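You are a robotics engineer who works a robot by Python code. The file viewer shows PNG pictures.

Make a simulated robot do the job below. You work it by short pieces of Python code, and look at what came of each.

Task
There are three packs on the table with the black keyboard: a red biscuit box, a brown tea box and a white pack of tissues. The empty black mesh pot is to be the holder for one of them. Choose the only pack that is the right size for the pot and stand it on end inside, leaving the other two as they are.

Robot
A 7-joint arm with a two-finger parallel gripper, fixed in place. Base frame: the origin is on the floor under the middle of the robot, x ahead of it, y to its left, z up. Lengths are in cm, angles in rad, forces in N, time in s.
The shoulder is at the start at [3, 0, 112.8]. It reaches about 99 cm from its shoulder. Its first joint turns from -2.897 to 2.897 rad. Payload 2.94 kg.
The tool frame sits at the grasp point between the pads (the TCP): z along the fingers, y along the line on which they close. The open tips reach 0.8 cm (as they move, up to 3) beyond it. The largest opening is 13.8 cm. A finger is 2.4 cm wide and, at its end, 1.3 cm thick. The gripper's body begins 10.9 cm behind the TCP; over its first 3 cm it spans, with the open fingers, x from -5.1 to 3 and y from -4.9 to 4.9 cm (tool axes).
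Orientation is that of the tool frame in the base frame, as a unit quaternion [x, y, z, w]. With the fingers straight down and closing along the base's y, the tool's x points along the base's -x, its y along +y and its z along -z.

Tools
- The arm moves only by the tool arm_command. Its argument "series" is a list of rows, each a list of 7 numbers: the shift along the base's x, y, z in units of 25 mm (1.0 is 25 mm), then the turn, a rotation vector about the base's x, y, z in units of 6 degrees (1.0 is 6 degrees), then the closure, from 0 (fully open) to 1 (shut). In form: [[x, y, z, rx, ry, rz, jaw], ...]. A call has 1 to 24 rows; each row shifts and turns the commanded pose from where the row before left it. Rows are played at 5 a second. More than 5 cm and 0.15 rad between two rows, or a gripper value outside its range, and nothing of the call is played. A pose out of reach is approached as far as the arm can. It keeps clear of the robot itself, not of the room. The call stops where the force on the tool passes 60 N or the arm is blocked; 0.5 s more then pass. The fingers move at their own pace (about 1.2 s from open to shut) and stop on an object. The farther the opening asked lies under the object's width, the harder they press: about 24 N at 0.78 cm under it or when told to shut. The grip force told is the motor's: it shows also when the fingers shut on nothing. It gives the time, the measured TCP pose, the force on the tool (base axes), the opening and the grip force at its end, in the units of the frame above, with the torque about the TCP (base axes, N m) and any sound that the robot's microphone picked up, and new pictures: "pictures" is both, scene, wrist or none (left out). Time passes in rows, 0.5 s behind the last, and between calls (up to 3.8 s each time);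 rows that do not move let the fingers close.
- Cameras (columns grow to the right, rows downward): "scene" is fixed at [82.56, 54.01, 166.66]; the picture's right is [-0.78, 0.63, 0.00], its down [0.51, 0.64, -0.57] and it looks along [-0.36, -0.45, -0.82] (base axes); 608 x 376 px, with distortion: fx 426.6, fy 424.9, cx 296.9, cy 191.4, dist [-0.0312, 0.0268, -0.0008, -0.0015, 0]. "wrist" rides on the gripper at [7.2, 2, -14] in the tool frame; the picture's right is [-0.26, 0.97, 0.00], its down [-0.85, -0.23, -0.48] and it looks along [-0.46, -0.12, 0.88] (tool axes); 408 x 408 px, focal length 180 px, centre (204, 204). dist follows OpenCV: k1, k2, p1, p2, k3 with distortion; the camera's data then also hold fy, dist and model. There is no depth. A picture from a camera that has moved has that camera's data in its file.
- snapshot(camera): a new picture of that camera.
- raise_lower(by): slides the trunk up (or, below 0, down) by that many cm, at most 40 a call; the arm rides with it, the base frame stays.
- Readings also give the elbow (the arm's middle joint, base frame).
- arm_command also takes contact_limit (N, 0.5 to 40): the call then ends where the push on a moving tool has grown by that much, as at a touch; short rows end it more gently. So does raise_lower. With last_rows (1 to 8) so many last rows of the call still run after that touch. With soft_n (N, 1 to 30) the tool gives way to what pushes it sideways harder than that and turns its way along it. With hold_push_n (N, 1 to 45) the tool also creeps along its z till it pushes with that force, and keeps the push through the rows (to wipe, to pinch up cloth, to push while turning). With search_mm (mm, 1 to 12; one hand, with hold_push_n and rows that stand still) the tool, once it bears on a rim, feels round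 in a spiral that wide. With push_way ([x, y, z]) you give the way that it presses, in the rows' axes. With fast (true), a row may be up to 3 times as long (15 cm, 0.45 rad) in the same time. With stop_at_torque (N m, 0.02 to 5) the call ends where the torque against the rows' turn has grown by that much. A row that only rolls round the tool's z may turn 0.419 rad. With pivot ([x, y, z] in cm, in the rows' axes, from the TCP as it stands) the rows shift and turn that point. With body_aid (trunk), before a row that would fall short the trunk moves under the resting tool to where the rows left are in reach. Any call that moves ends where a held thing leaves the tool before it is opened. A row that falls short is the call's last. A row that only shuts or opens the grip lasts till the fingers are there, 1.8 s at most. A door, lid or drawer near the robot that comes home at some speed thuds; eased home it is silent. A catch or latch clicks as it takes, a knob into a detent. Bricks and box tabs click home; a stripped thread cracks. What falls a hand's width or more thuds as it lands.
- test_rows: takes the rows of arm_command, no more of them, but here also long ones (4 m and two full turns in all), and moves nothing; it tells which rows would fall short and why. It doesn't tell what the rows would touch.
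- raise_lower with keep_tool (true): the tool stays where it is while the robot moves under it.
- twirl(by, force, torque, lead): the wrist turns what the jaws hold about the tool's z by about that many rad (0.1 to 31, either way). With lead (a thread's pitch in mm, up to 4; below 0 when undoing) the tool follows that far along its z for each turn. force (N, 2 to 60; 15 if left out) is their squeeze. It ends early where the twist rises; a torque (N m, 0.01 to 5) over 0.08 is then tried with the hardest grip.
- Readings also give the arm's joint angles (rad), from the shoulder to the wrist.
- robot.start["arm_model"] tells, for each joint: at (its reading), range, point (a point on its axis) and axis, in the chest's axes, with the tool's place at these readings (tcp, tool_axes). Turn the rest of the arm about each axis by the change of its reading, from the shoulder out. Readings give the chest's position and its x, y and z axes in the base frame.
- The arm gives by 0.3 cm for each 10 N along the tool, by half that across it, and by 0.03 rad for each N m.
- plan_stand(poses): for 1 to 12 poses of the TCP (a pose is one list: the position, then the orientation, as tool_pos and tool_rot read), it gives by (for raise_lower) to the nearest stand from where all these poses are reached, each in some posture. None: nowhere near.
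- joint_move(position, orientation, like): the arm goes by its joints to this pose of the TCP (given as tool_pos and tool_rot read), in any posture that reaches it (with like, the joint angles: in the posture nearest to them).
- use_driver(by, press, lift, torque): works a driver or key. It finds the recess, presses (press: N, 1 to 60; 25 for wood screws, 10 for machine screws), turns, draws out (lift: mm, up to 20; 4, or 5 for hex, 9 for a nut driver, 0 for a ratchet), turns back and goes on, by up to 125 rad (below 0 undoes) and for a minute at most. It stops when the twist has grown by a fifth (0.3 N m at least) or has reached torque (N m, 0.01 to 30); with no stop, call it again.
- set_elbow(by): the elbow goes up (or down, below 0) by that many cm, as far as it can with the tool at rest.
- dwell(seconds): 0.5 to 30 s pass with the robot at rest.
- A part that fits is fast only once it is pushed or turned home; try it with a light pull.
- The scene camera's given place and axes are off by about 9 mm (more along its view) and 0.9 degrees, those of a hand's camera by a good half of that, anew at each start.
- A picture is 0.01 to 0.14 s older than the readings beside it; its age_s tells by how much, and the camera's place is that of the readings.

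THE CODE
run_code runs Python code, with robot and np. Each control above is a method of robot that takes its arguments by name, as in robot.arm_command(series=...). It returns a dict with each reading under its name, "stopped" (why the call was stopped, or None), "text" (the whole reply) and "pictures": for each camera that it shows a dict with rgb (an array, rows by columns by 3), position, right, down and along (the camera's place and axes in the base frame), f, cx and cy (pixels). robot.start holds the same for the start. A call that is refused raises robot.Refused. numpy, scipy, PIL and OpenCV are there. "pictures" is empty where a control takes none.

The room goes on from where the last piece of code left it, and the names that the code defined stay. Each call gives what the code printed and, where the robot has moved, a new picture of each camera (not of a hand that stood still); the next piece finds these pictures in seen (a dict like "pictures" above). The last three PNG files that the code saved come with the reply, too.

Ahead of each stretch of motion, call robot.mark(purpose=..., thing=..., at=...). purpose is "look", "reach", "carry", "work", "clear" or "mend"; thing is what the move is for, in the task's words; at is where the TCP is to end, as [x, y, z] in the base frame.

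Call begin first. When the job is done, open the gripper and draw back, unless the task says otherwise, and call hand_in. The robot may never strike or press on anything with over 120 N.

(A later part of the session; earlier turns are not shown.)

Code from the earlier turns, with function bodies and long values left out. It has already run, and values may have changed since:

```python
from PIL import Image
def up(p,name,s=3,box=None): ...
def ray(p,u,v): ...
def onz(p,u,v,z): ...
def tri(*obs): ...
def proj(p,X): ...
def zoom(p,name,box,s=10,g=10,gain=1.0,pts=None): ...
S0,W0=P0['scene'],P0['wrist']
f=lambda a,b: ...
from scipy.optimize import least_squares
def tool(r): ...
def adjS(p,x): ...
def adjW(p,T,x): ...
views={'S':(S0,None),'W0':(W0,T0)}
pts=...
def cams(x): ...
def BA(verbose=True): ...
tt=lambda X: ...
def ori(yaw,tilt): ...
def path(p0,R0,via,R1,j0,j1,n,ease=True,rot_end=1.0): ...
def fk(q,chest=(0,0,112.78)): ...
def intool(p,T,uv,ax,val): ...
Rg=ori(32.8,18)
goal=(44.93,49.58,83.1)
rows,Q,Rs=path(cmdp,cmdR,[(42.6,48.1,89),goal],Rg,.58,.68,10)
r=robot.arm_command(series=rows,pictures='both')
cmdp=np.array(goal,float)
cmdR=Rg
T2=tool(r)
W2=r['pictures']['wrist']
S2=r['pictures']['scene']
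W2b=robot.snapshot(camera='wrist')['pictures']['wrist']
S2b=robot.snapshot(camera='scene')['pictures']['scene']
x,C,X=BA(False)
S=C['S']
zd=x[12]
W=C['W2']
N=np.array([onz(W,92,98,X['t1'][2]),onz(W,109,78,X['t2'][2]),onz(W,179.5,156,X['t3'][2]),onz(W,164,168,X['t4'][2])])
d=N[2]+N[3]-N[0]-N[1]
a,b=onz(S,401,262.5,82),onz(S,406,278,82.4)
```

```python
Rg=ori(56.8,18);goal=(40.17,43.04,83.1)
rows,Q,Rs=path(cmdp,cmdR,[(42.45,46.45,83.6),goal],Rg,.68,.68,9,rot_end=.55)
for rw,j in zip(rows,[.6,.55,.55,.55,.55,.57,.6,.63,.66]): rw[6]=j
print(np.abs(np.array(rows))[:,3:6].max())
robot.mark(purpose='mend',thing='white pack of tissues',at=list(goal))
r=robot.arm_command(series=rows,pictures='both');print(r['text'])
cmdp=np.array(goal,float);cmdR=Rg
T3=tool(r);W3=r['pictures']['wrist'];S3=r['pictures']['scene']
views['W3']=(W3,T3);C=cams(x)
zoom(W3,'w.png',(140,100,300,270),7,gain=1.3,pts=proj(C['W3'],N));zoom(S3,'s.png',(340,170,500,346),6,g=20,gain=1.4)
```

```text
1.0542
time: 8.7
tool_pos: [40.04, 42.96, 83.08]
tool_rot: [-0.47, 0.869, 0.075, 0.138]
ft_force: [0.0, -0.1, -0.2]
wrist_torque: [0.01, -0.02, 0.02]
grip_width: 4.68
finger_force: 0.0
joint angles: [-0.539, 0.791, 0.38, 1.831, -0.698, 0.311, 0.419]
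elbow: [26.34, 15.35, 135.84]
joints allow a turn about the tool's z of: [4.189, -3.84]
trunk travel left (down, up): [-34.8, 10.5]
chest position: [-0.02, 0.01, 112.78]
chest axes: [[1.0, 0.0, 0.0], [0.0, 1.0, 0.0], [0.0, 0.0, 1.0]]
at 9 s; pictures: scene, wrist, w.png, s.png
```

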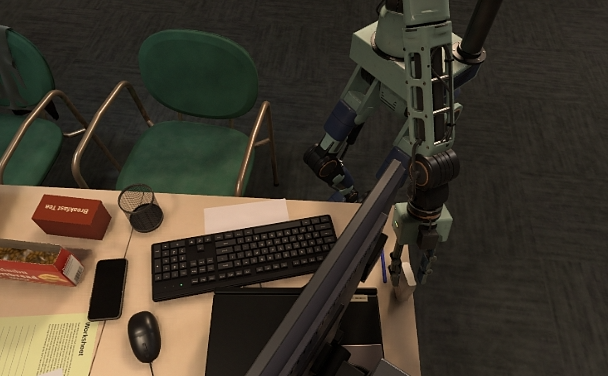

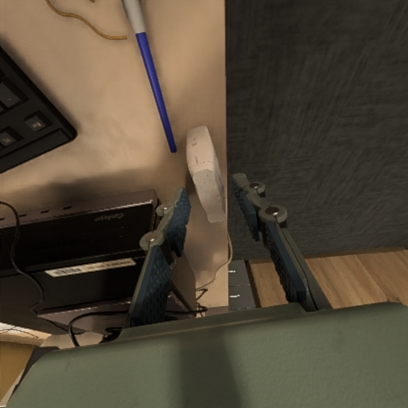

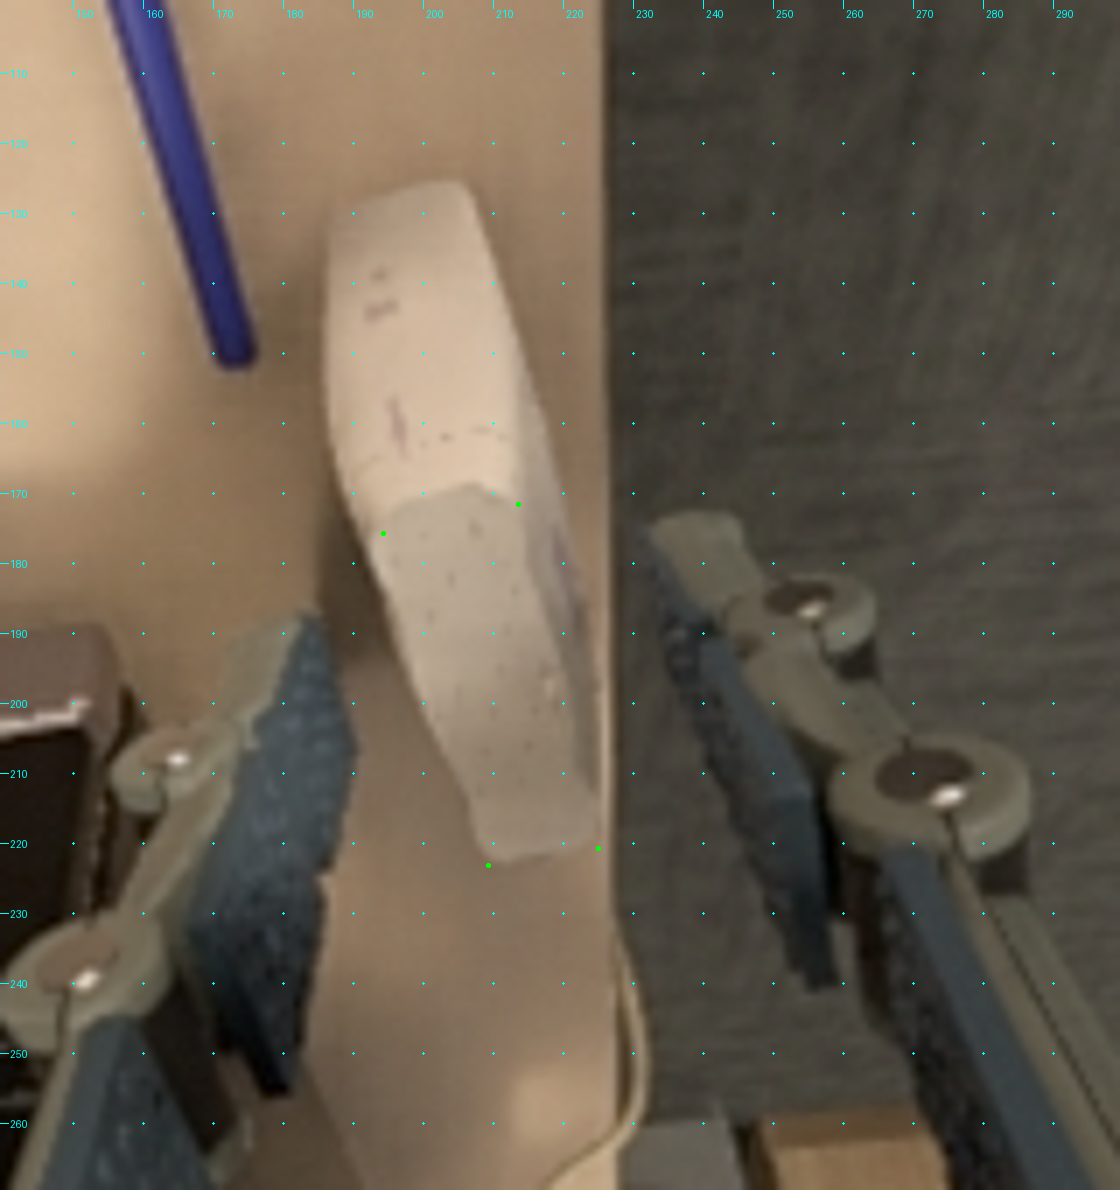

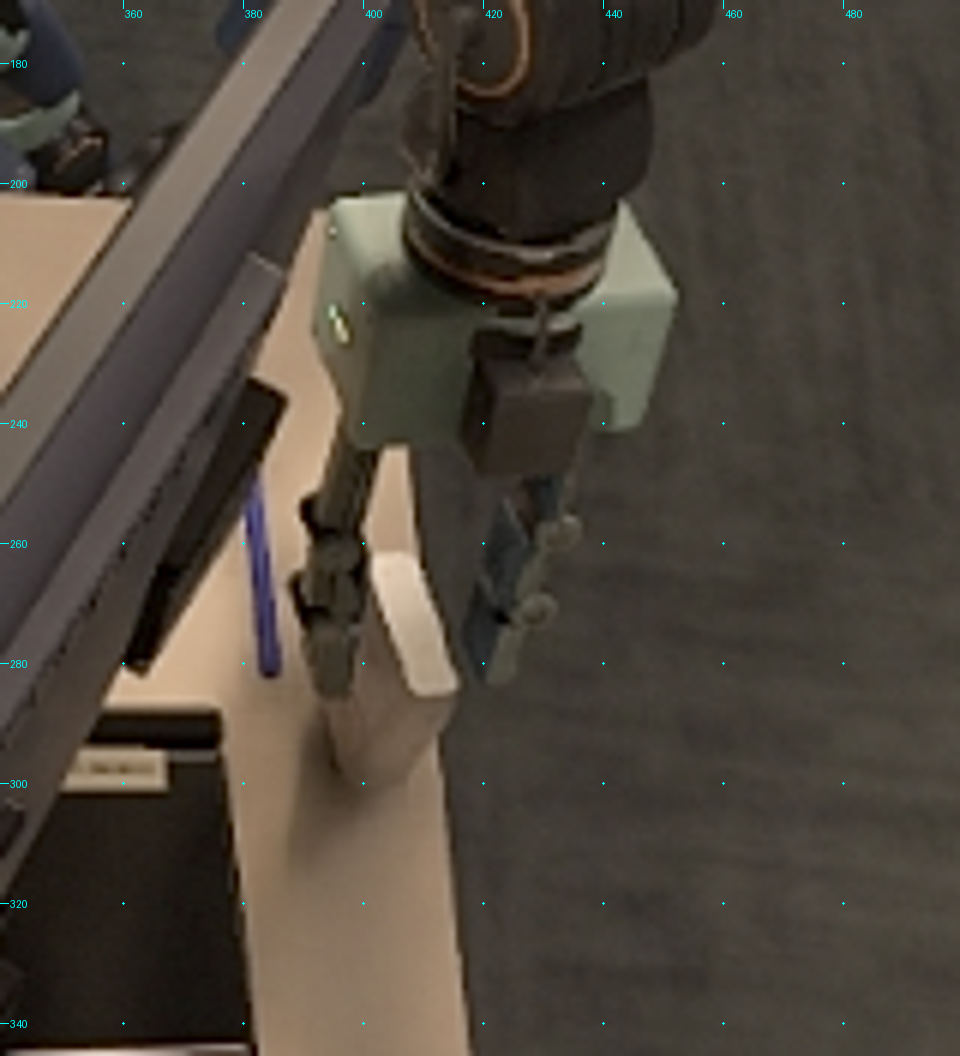

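```python
robot.mark(purpose='reach',thing='white pack of tissues',at=list(goal))
r=robot.arm_command(series=[[0,0,0,0,0,0,j] for j in(.76,.83,.9)],pictures='both');print(r['text'])
T4=tool(r);W4=r['pictures']['wrist'];S4=r['pictures']['scene']
views['W4']=(W4,T4);C=cams(x)
zoom(W4,'w.png',(140,100,300,270),7,gain=1.3,pts=proj(C['W4'],N));zoom(S4,'s.png',(370,230,450,316),12,g=10,gain=1.5)
```

```text
time: 10.2
tool_pos: [40.05, 42.96, 83.08]
tool_rot: [-0.47, 0.869, 0.074, 0.138]
ft_force: [-0.3, -0.4, 0.5]
mean force: [-0.12, -0.08, -0.23]
wrist_torque: [-0.01, 0.01, 0.0]
grip_width: 2.26
finger_force: 23.4
joint angles: [-0.539, 0.791, 0.38, 1.831, -0.698, 0.312, 0.419]
elbow: [26.34, 15.35, 135.84]
joints allow a turn about the tool's z of: [4.189, -3.84]
trunk travel left (down, up): [-34.8, 10.5]
chest position: [-0.02, 0.01, 112.78]
chest axes: [[1.0, 0.0, 0.0], [0.0, 1.0, 0.0], [0.0, 0.0, 1.0]]
at 10 s; pictures: scene, wrist, w.png, s.png
```

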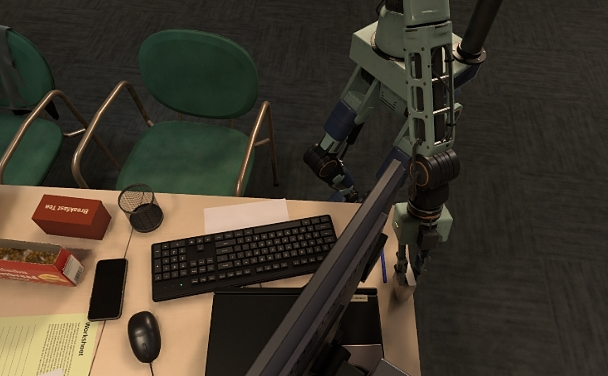

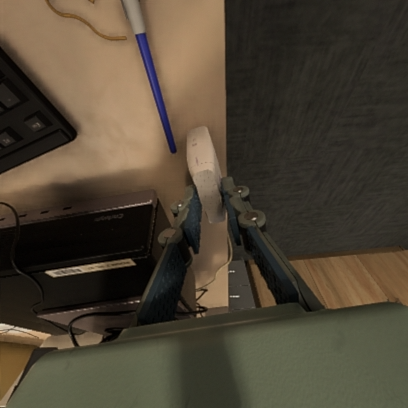

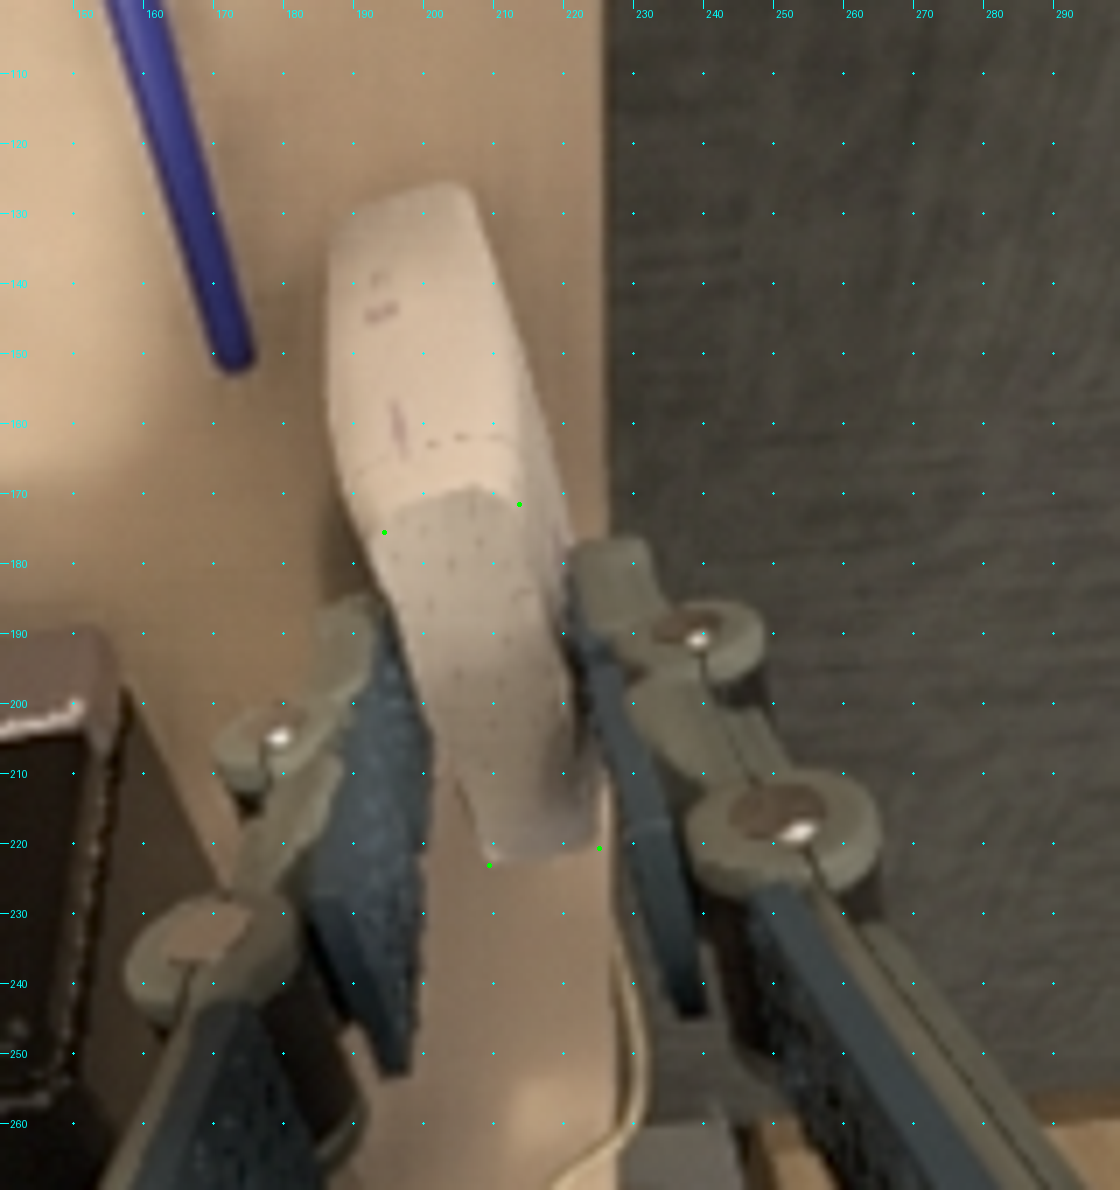

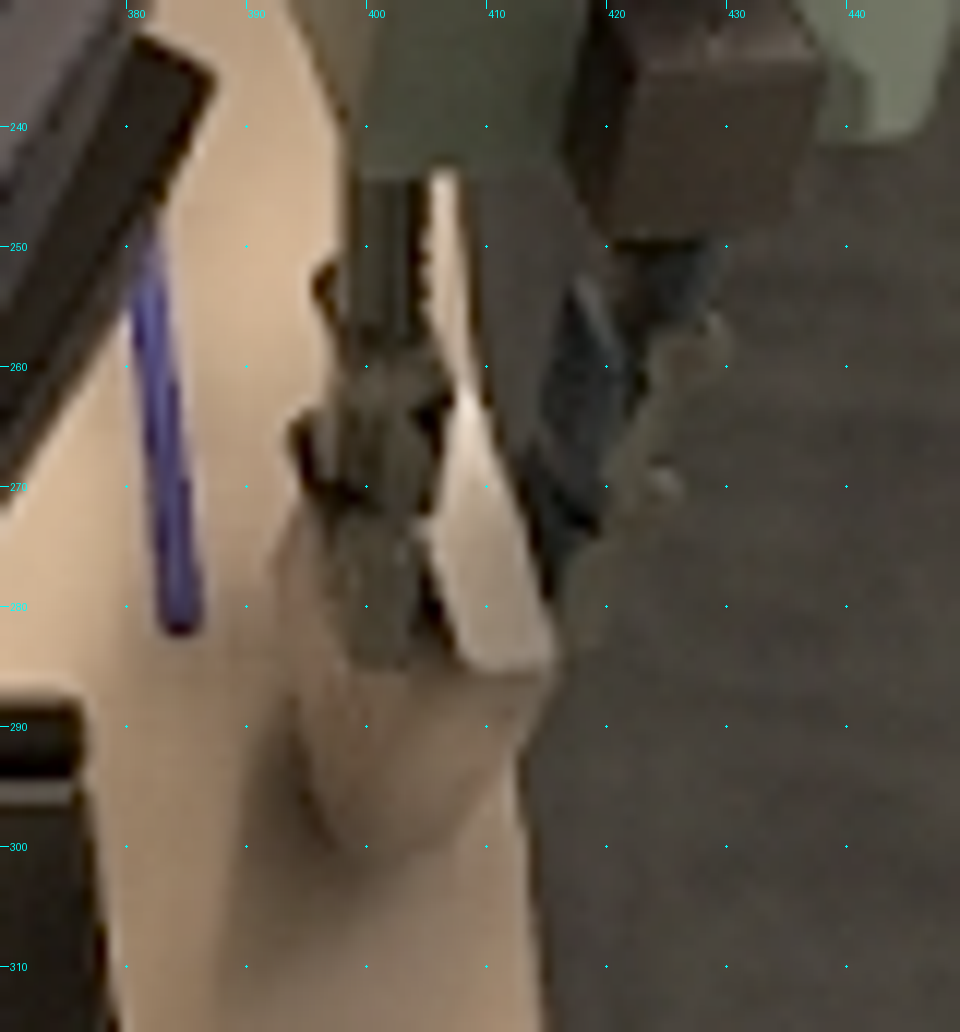

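```python
Rp=ori(-7.3,18);goal=(76.55,-9.4,95)
rows,Q,Rs=path(cmdp,cmdR,[(38.9,41.6,87.5),(35.8,34,92.8),(39.5,20,95),(56,2.5,95.5),goal],Rp,.9,.9,24)
print(Q.round(1),np.linalg.norm(np.diff(Q,axis=0),axis=1).max())
t=robot.test_rows(series=rows)['text'];print(t)
assert 'every row is in reach' in t and np.linalg.norm(np.diff(Q,axis=0),axis=1).max()<5
robot.mark(purpose='carry',thing='white pack of tissues',at=list(goal))
r=robot.arm_command(series=rows,pictures='both');print(r['text'])
cmdp=np.array(goal,float);cmdR=Rp
T5=tool(r);W5=r['pictures']['wrist'];S5=r['pictures']['scene']
views['W5']=(W5,T5);C=cams(x)
th=np.linspace(0,2*np.pi,24,endpoint=False)
circ=lambda c,R:np.array(c)+R*np.c_[np.cos(th),np.sin(th),0*th]
zoom(W5,'w.png',(125,80,285,250),7,gain=1.3,pts=proj(C['W5'],np.r_[circ(X['pott'],4.05),circ(X['potb'],4.05)]));zoom(S5,'s.png',(70,110,200,250),8,g=10,gain=1.5)
```

```text
[[40.2 43.  83.1]
 [39.9 42.7 84.4]
 [39.4 42.2 86. ]
 [38.7 41.4 87.9]
 [37.8 39.8 89.7]
 [36.7 37.5 91.3]
 [35.9 34.5 92.6]
 [35.7 31.  93.6]
 [36.3 27.3 94.3]
 [37.8 23.4 94.8]
 [39.8 19.5 95. ]
 [42.2 15.8 95.2]
 [45.  12.3 95.4]
 [48.   9.1 95.5]
 [51.2  6.2 95.5]
 [54.5  3.6 95.5]
 [57.8  1.2 95.5]
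 [61.1 -0.9 95.4]
 [64.1 -2.7 95.4]
 [67.  -4.3 95.3]
 [69.6 -5.8 95.2]
 [71.9 -7.  95.1]
 [73.8 -8.  95.1]
 [75.4 -8.8 95. ]
 [76.6 -9.4 95. ]] 4.436910306324857
every row is in reach
time: 15.5
tool_pos: [76.51, -9.53, 95.02]
tool_rot: [0.06, 0.986, -0.011, 0.154]
ft_force: [0.0, -0.2, -0.8]
wrist_torque: [-0.01, -0.01, 0.0]
grip_width: 2.26
finger_force: 23.6
joint angles: [0.236, 0.995, 0.239, 0.946, -0.251, 0.913, 0.112]
elbow: [34.25, -6.9, 129.78]
joints allow a turn about the tool's z of: [3.316, -3.316]
trunk travel left (down, up): [-34.8, 10.5]
chest position: [-0.04, 0.02, 112.83]
chest axes: [[1.0, 0.0, 0.0002], [0.0, 1.0, -0.0001], [-0.0002, 0.0001, 1.0]]
at 15 s; pictures: scene, wrist, w.png, s.png
```

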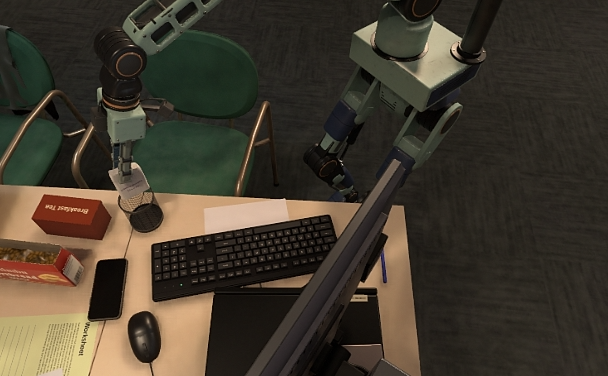

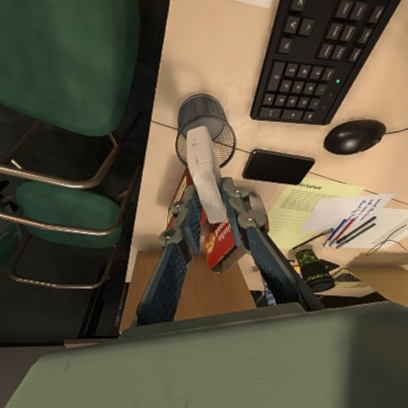

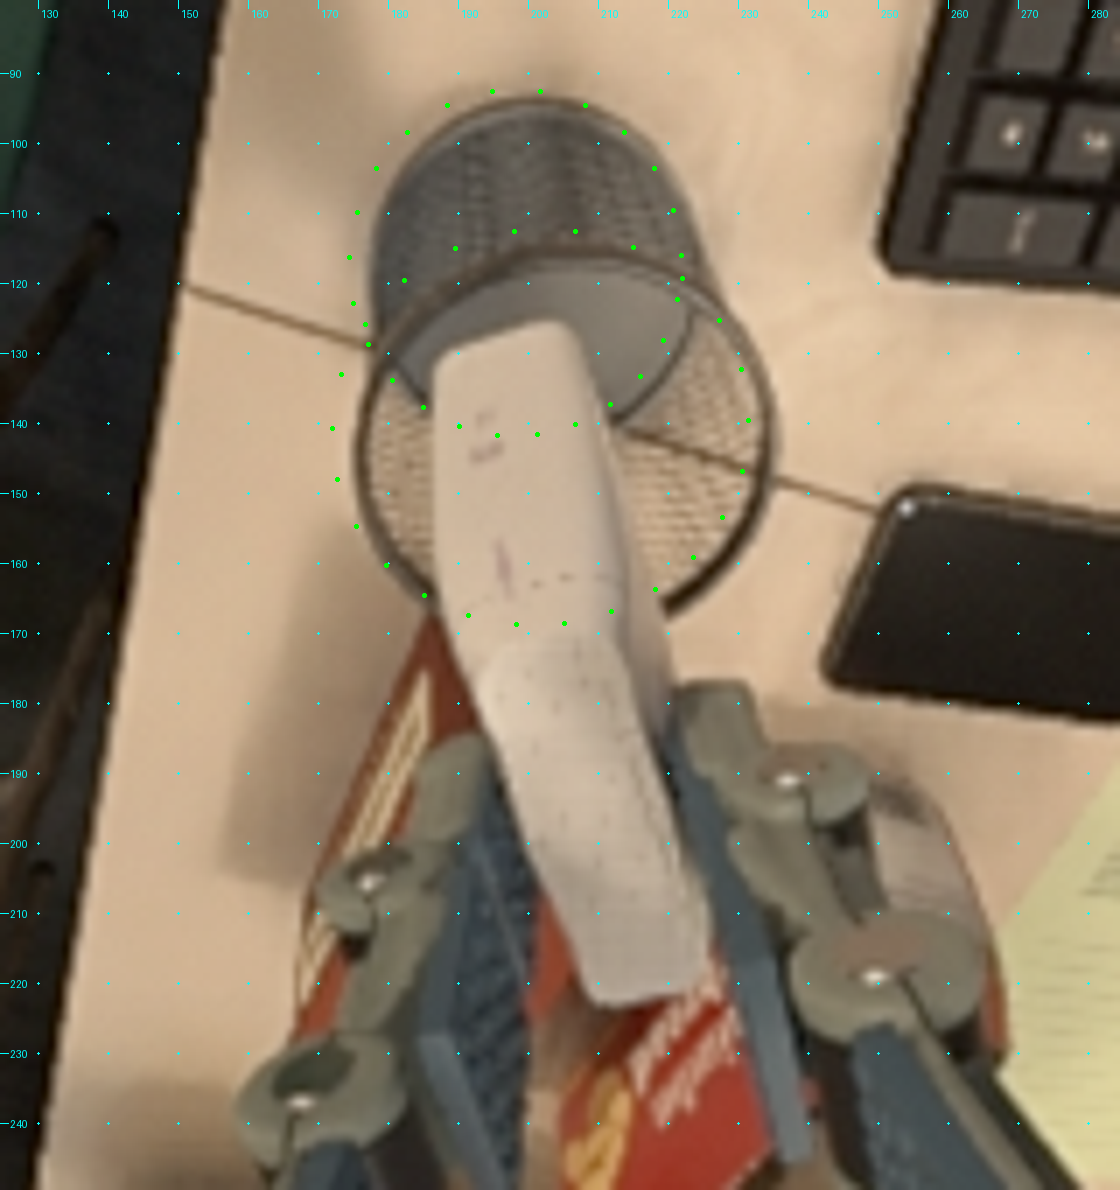

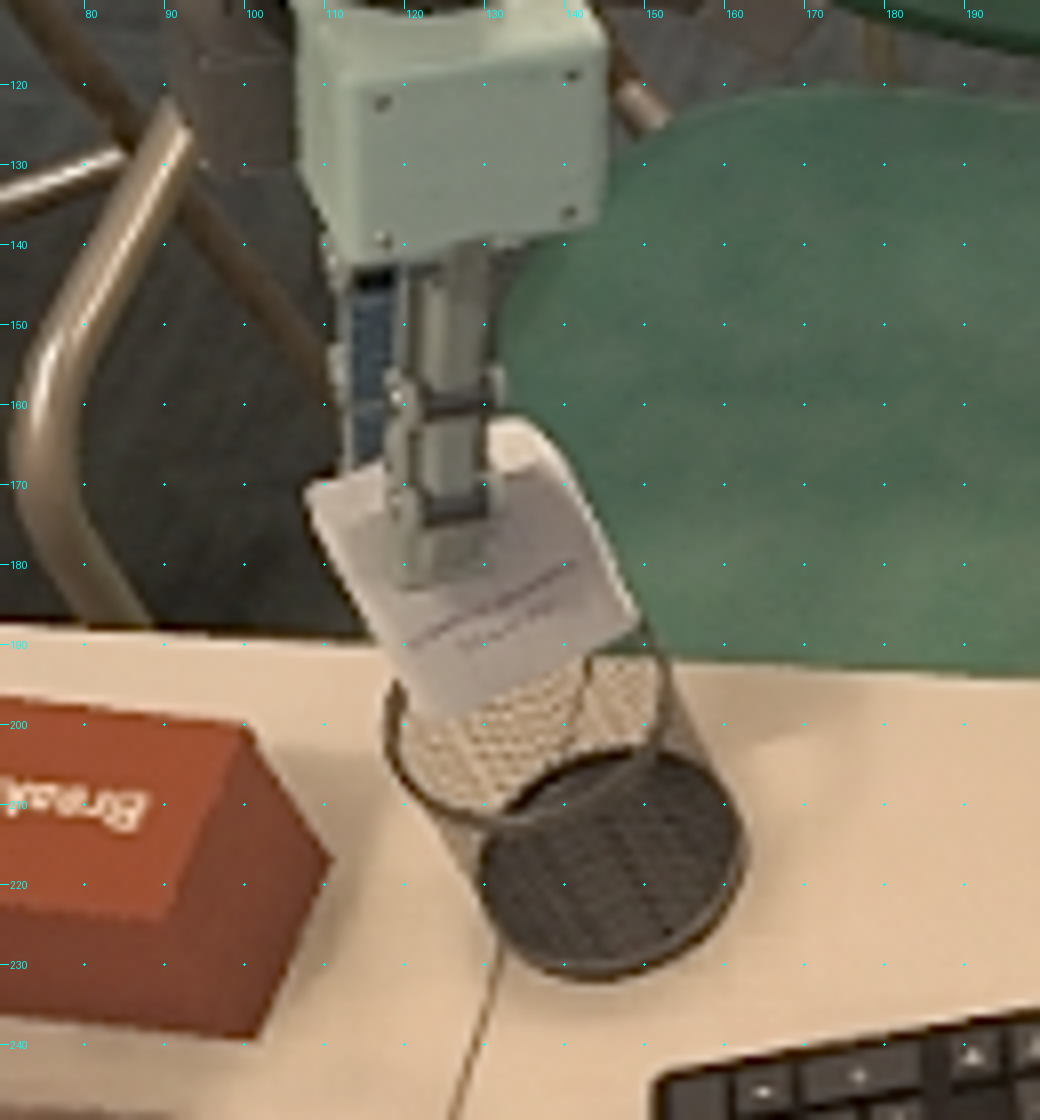

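```python
rimW=[(176.2,144),(179,130.5),(188,121),(204,116),(220,119.3),(229,127),(234.3,141),(231.5,154),(226,162),(220,166.3),(185.5,164.5),(179,156)]
rimS=[(118.3,200),(121,207.5),(131,212.4),(143,209),(151,202.5),(152.8,195),(148,186.5),(139,183.7),(128,186.5),(121,193)]
baseW=[(177.7,116),(181,104.5),(190,96.3),(201,93.3),(212,96),(219,102.5),(223.3,124.5),(219,134),(213,139.5),(184.5,138.5),(180,132)]
def fitc(obs,z0,fix=False):
    def f(p):
        z=z0 if fix else p[3]
        return [np.linalg.norm(onz(c,*uv,z)[:2]-p[:2])-p[2] for c,L in obs for uv in L]
    s=least_squares(f,[77,-9.4,4,z0]);return s.x.round(2),np.std(s.fun).round(3)
print(fitc([(C['W5'],rimW)],83,True),fitc([(C['S'],rimS)],83,True),fitc([(C['W5'],rimW),(C['S'],rimS)],83),fitc([(C['W5'],baseW)],74,True))
c1=fitc([(C['W5'],rimW)],83,True)[0];c2=fitc([(C['W5'],baseW)],74,True)[0]
pts['pott'][0]['W5']=tuple(proj(C['W5'],[c1[0],c1[1],83])[0]);pts['potb'][0]['W5']=tuple(proj(C['W5'],[c2[0],c2[1],74])[0])
g=W5['rgb'][72:92,328:348].astype(float);gg=np.clip(g[...,1]-g[...,0]-15,0,None);vv,uu=np.mgrid[72:92,328:348]
pts['led'][0]['W5']=((gg*uu).sum()/gg.sum(),(gg*vv).sum()/gg.sum())
pts['pen'][0]['W3']=(173.3,152)
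x,C,X=BA(False);zd=x[12]
print(X['pott'],X['potb'],fitc([(C['W5'],rimW),(C['S'],rimS)],83))
# pack in the hand
N=np.array([tri((C['S'],*s),(C['W2'],*w),(C['W3'],*w3))[0] for s,w,w3 in [((401,261.8),(92,98),(193.5,174.5)),((409.5,262),(108,78),(212.5,170)),((416.5,285),(179.5,156),(225,220.5)),((408,285.5),(164,168),(209,223))]])
print(N)
B=np.array([onz(C['W3'],186.5,130.5,zd),onz(C['W3'],206,124.7,zd),onz(C['W2'],184,105,zd)])
mv=lambda P:((P-T4[0])@T4[1])@T5[1].T+T5[0]
print(mv(N).round(2),mv(N).mean(0),mv(B).round(2),(mv(B)[0]+mv(B)[2])/2)
zoom(S5,'s.png',(90,140,180,240),11,g=10,gain=1.1,pts=proj(C['S'],np.r_[mv(N),mv(B),circ(X['pott'],3.95)]))
```

```text
(array([77.41, -9.15,  4.03, 83.  ]), np.float64(0.043)) (array([76.82, -9.56,  3.96, 83.  ]), np.float64(0.054)) (array([76.94, -9.02,  3.9 , 83.77]), np.float64(0.078)) (array([77.33, -9.17,  4.14, 74.  ]), np.float64(0.077))
cost 18.55506293328526 S [1.48 0.   0.13] [-0.04  1.52  0.67] W [-0.25  0.17 -0.22] [ 0.22 -0.56 -0.09] desk 73.81 0.2
[77.30488259 -9.13590575 83.31379764] [77.36590038 -9.22055429 74.1623874 ] (array([77.21, -9.09,  3.94, 83.56]), np.float64(0.049))
[[39.42 40.33 81.85]
 [38.05 41.34 81.88]
 [41.23 46.1  82.78]
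 [42.62 45.15 82.66]]
[[ 73.87 -10.13  93.8 ]
 [ 74.17  -8.45  93.83]
 [ 79.85  -9.2   94.7 ]
 [ 79.61 -10.87  94.59]] [76.87231223 -9.66324287 94.23105612] [[ 73.42 -10.41  85.77]
 [ 73.68  -8.12  85.76]
 [ 79.59  -8.53  85.74]] [76.50438984 -9.46741489 85.75268378]
at 15 s; pictures: s.png
```

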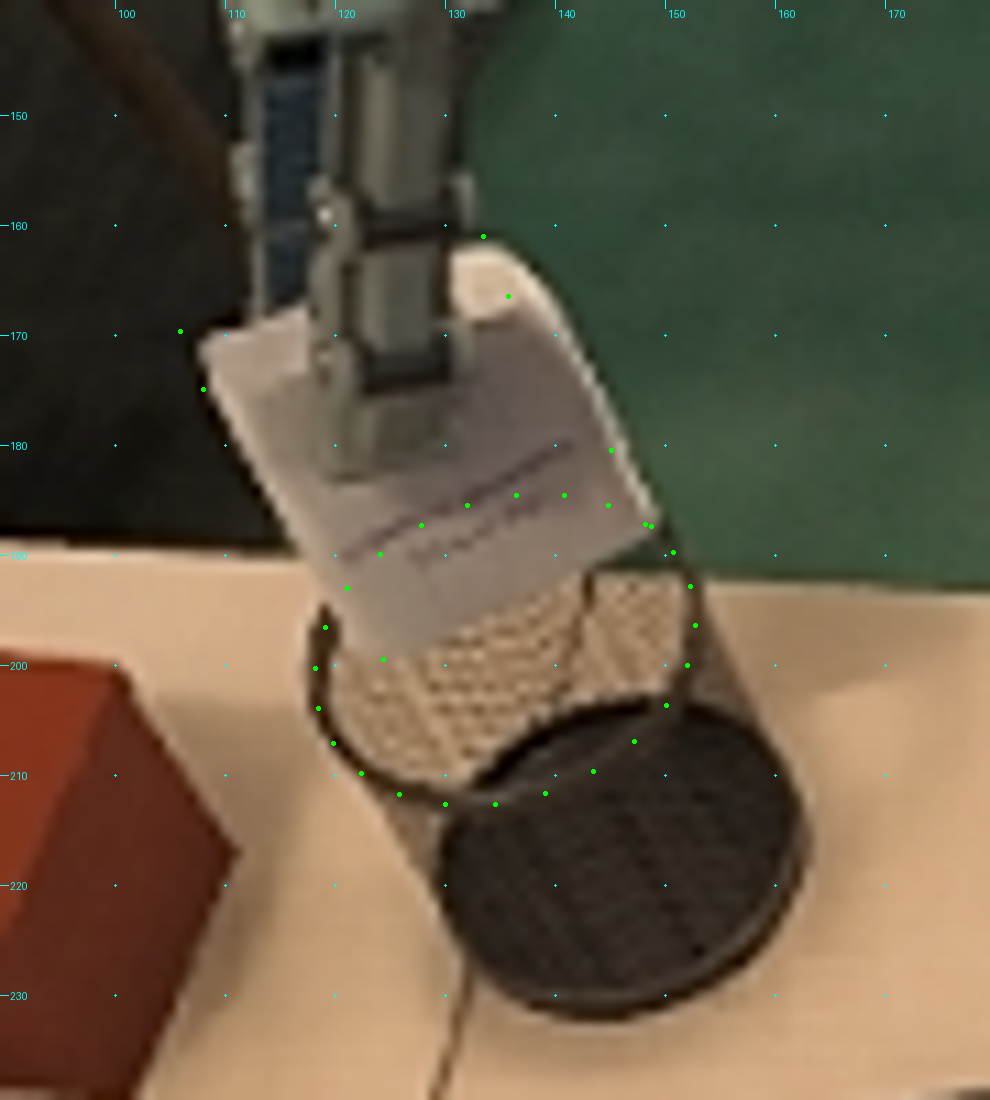

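```python
steps=np.array([[.4,.22,-.5],[.3,.16,-.8],[0,0,-1.5],[0,0,-2],[0,0,-2],[0,0,-1.7]])
goal=cmdp+steps.sum(0)
rows=[[*(s/2.5),0,0,0,.9] for s in steps]
print(robot.test_rows(series=rows+[[0,0,-1.5,0,0,0,.9]])['text'])
robot.mark(purpose='carry',thing='white pack of tissues',at=[77.25,-9.05,83.3])
r=robot.arm_command(series=rows,contact_limit=3,pictures='both');print(r['text'])
T6=tool(r);W6=r['pictures']['wrist'];S6=r['pictures']['scene']
views['W6']=(W6,T6);C=cams(x)
zoom(W6,'w.png',(125,90,285,260),7,gain=1.3,pts=proj(C['W6'],circ(X['pott'],3.95)));zoom(S6,'s.png',(90,140,180,240),11,g=10,gain=1.3,pts=proj(C['S'],circ(X['pott'],3.95)))
```

```text
every row is in reach
time: 19.3
tool_pos: [77.19, -9.14, 86.34]
tool_rot: [0.06, 0.986, -0.011, 0.154]
ft_force: [-0.9, 0.3, -0.3]
wrist_torque: [0.02, -0.01, 0.02]
grip_width: 2.26
finger_force: 22.9
joint angles: [0.215, 1.127, 0.211, 0.935, -0.262, 0.789, 0.127]
elbow: [36.34, -6.67, 125.21]
joints allow a turn about the tool's z of: [3.316, -3.491]
trunk travel left (down, up): [-34.8, 10.5]
chest position: [-0.01, 0.01, 112.83]
chest axes: [[1.0, 0.0, -0.0001], [0.0, 1.0, 0.0], [0.0001, 0.0, 1.0]]
at 19 s; pictures: scene, wrist, w.png, s.png
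```

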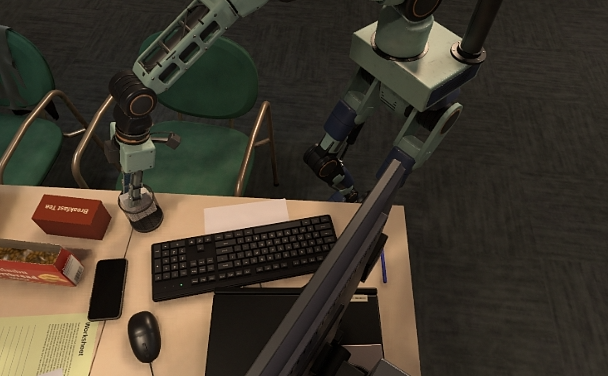

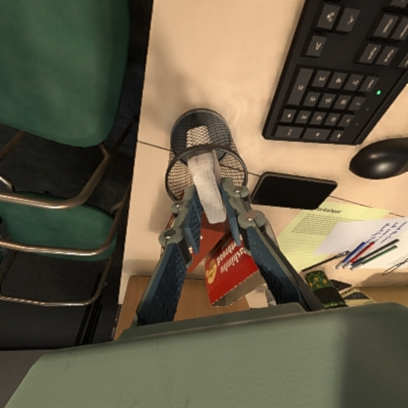

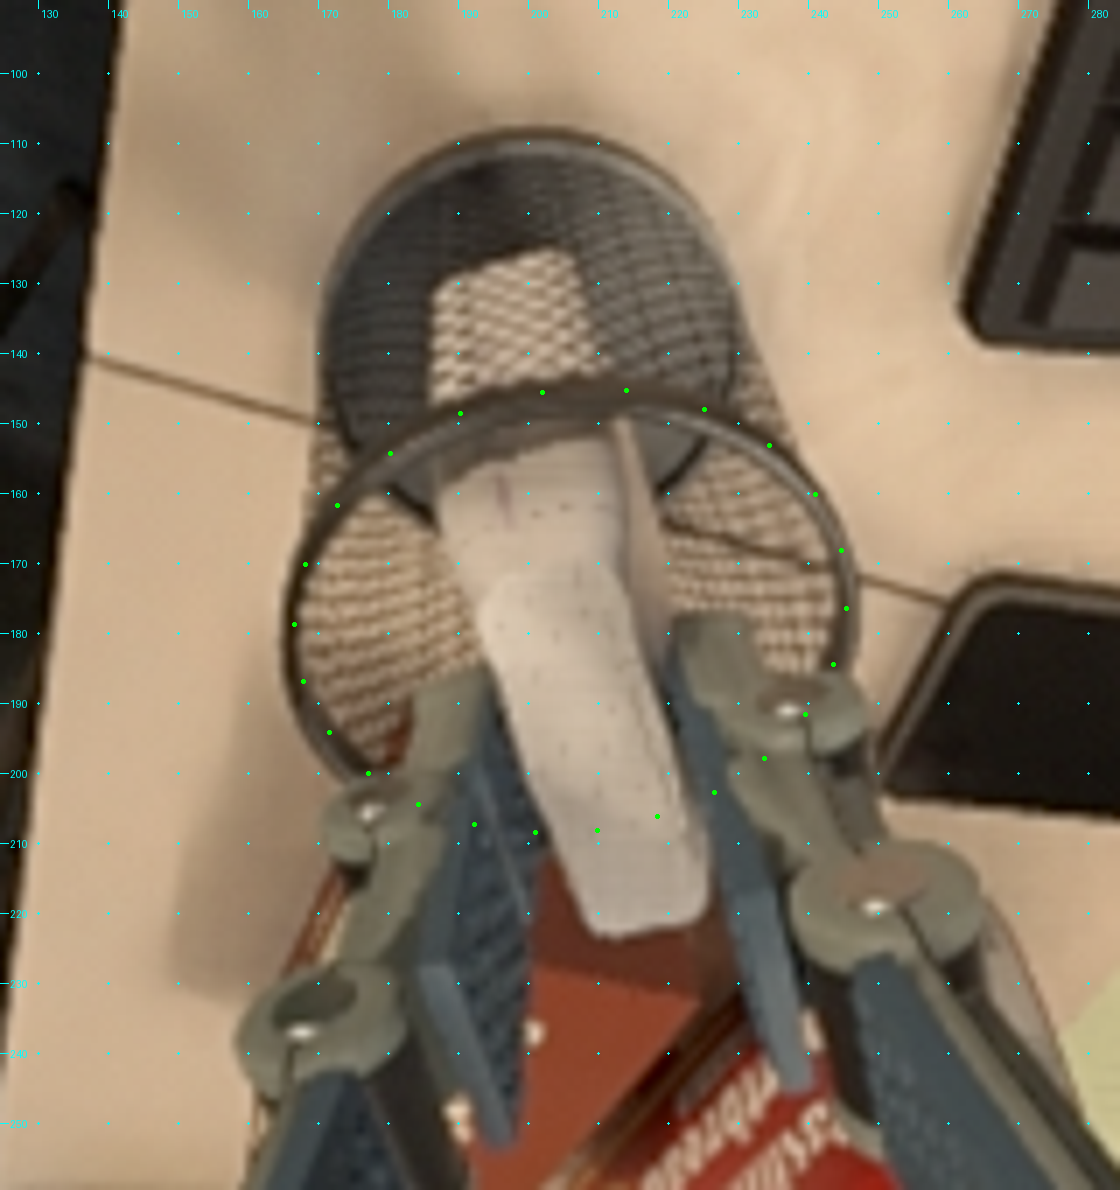

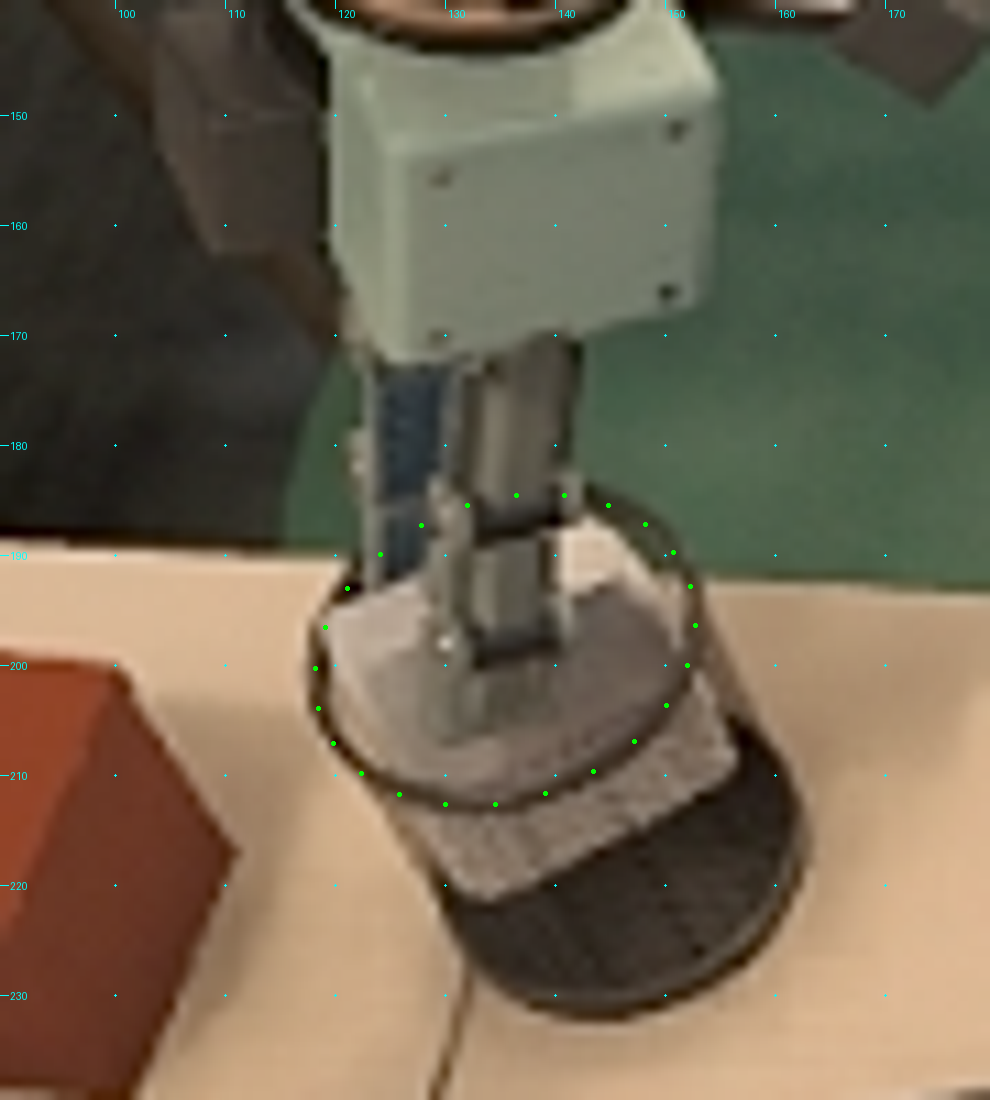

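```python
dz=[.5,.5,.5,.4,.3,.2,.15,.15,.12,.12,.1,.1,.1,.1,.1]
robot.mark(purpose='carry',thing='white pack of tissues',at=[77.2,-9.14,83.3])
r=robot.arm_command(series=[[0,0,-d/2.5,0,0,0,.9] for d in dz],contact_limit=2.5,pictures='both');print(r['text'])
T7=tool(r);W7=r['pictures']['wrist'];S7=r['pictures']['scene']
views['W7']=(W7,T7);C=cams(x)
zoom(W7,'w.png',(125,90,285,260),7,gain=1.3,pts=proj(C['W7'],circ(X['pott'],3.95)));zoom(S7,'s.png',(90,140,180,240),11,g=10,gain=1.3,pts=proj(C['S'],circ(X['pott'],3.95)))
```

```text
time: 22.4
tool_pos: [77.2, -9.12, 83.45]
tool_rot: [0.06, 0.986, -0.011, 0.154]
ft_force: [-1.0, -0.1, 0.2]
wrist_torque: [-0.02, 0.01, 0.01]
grip_width: 2.26
finger_force: 23.5
joint angles: [0.209, 1.176, 0.202, 0.925, -0.264, 0.749, 0.127]
elbow: [37.02, -6.44, 123.56]
joints allow a turn about the tool's z of: [3.316, -3.491]
trunk travel left (down, up): [-34.9, 10.5]
chest position: [-0.02, 0.01, 112.83]
chest axes: [[1.0, 0.0, 0.0001], [0.0, 1.0, 0.0], [-0.0001, 0.0, 1.0]]
stopped in row 13: the force on the tool changed by as much as was asked; the commanded pose now lies on the row's line, as far along as the tool got
at 22 s; pictures: scene, wrist, w.png, s.png
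```

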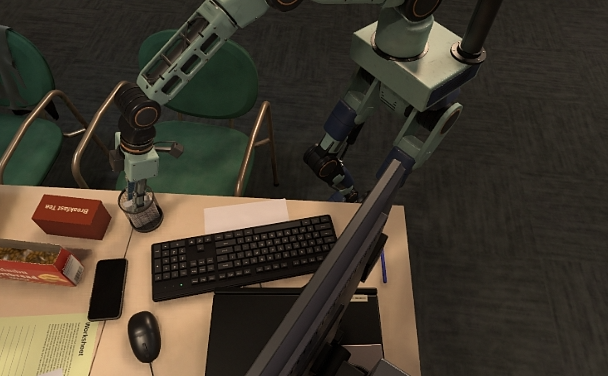

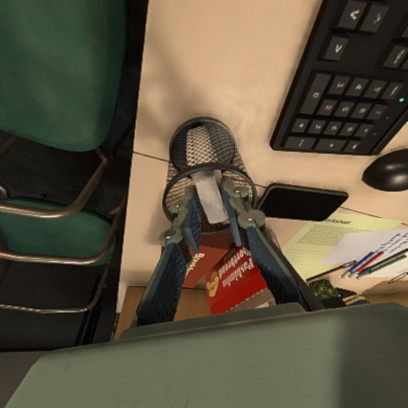

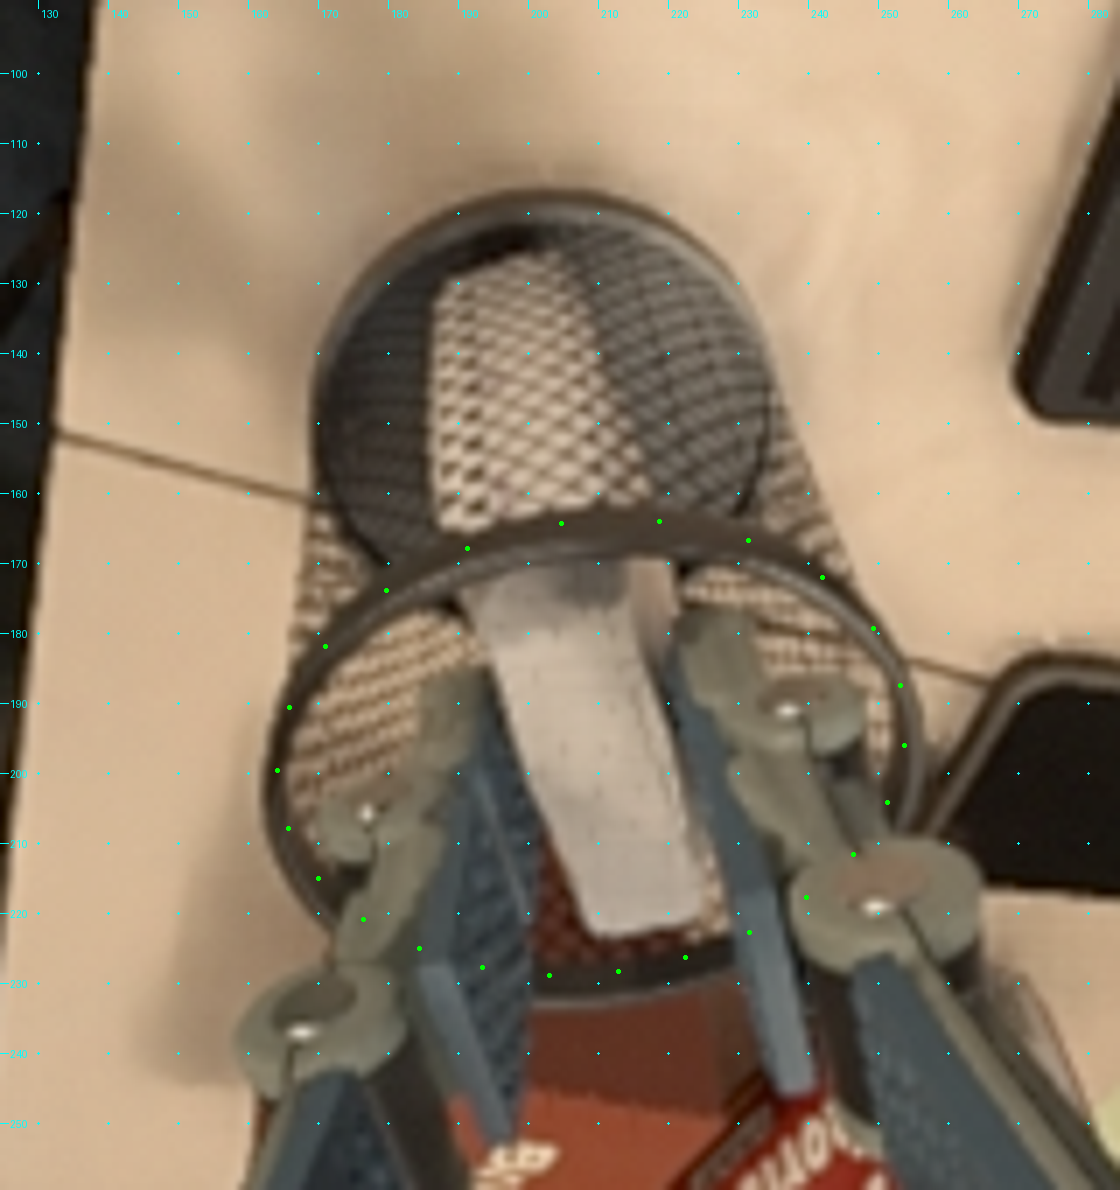

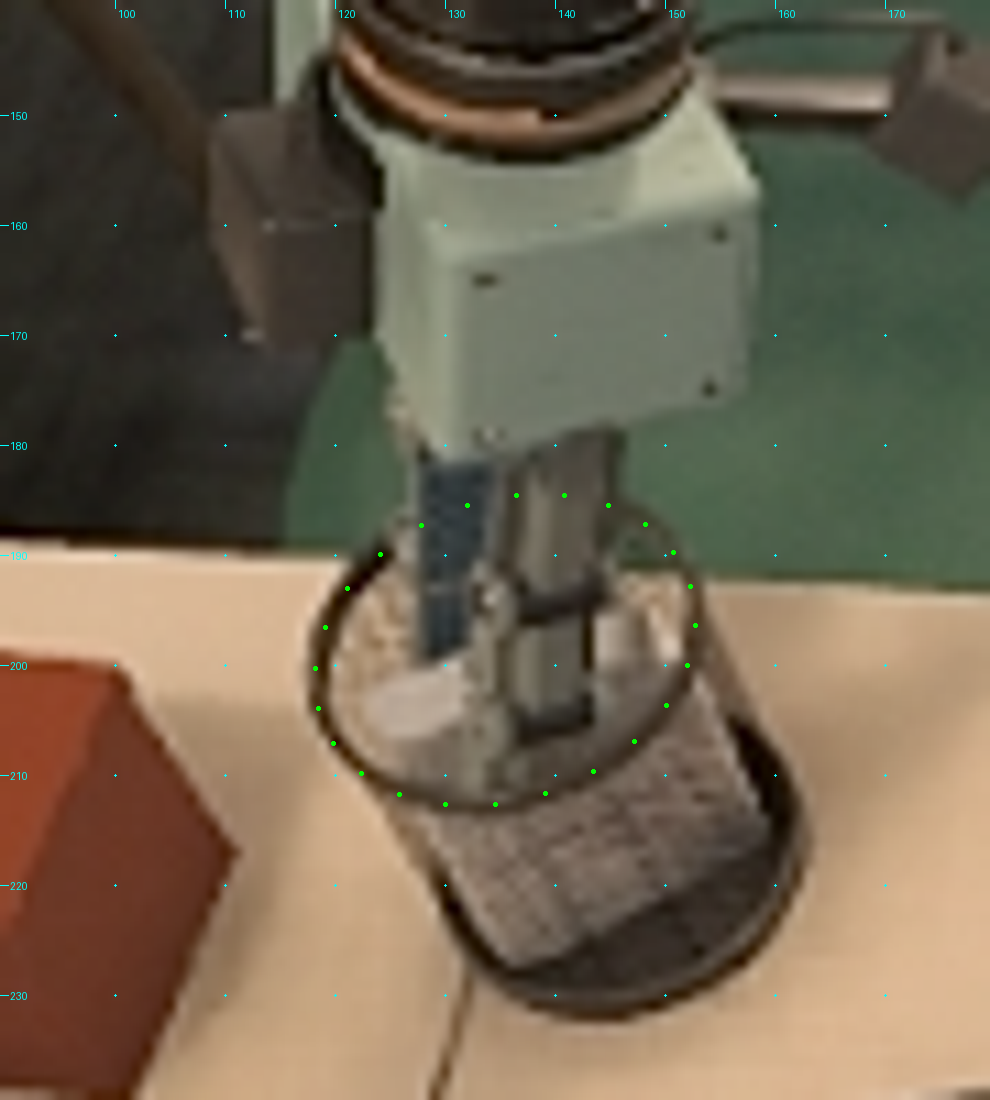

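```python
st=[(0,0,0,.78),(0,0,.4,.78),(0,0,.9,.775),(0,0,1.4,.77),(-.1,0,1.8,.76),(-.5,.06,2.1,.7),(-1,.13,2.2,.55),(-1.5,.2,2.1,.35),(-1.7,.2,1.8,.15),(-1.5,.2,1.4,0),(-1,.13,.9,0),(-.5,.06,.4,0)]
st=np.array(st)
robot.mark(purpose='clear',thing='white pack of tissues',at=(T7[0]+st[:,:3].sum(0)).round(1).tolist())
r=robot.arm_command(series=[[*(s[:3]/2.5),0,0,0,s[3]] for s in st],pictures='both');print(r['text'])
T8=tool(r);W8=r['pictures']['wrist'];S8=r['pictures']['scene']
views['W8']=(W8,T8);C=cams(x)
Np=((N-T4[0])@T4[1])@T7[1].T+T7[0]
zoom(W8,'w.png',(155,110,255,210),10,gain=1.2,pts=proj(C['W8'],Np));zoom(S8,'s.png',(20,160,180,295),7,g=10,gain=1.3,pts=proj(C['S'],Np))
Image.fromarray(np.clip(np.abs(S8['rgb'].astype(int)-S0['rgb'])*3,0,255).astype(np.uint8)).resize((1216,752)).save('d.png')
```

```text
time: 25.4
tool_pos: [69.44, -8.09, 98.88]
tool_rot: [0.064, 0.986, -0.012, 0.156]
ft_force: [0.0, -0.2, 0.5]
wrist_torque: [0.01, 0.01, -0.03]
grip_width: 13.8
finger_force: 0.1
joint angles: [0.258, 0.716, 0.222, 1.351, -0.218, 0.782, 0.147]
elbow: [28.5, -5.9, 137.88]
joints allow a turn about the tool's z of: [3.491, -3.665]
trunk travel left (down, up): [-34.9, 10.5]
chest position: [-0.03, 0.01, 112.83]
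chest axes: [[1.0, 0.0, 0.0002], [0.0, 1.0, 0.0], [-0.0002, 0.0, 1.0]]
at 25 s; pictures: scene, wrist, w.png, s.png, d.png
```

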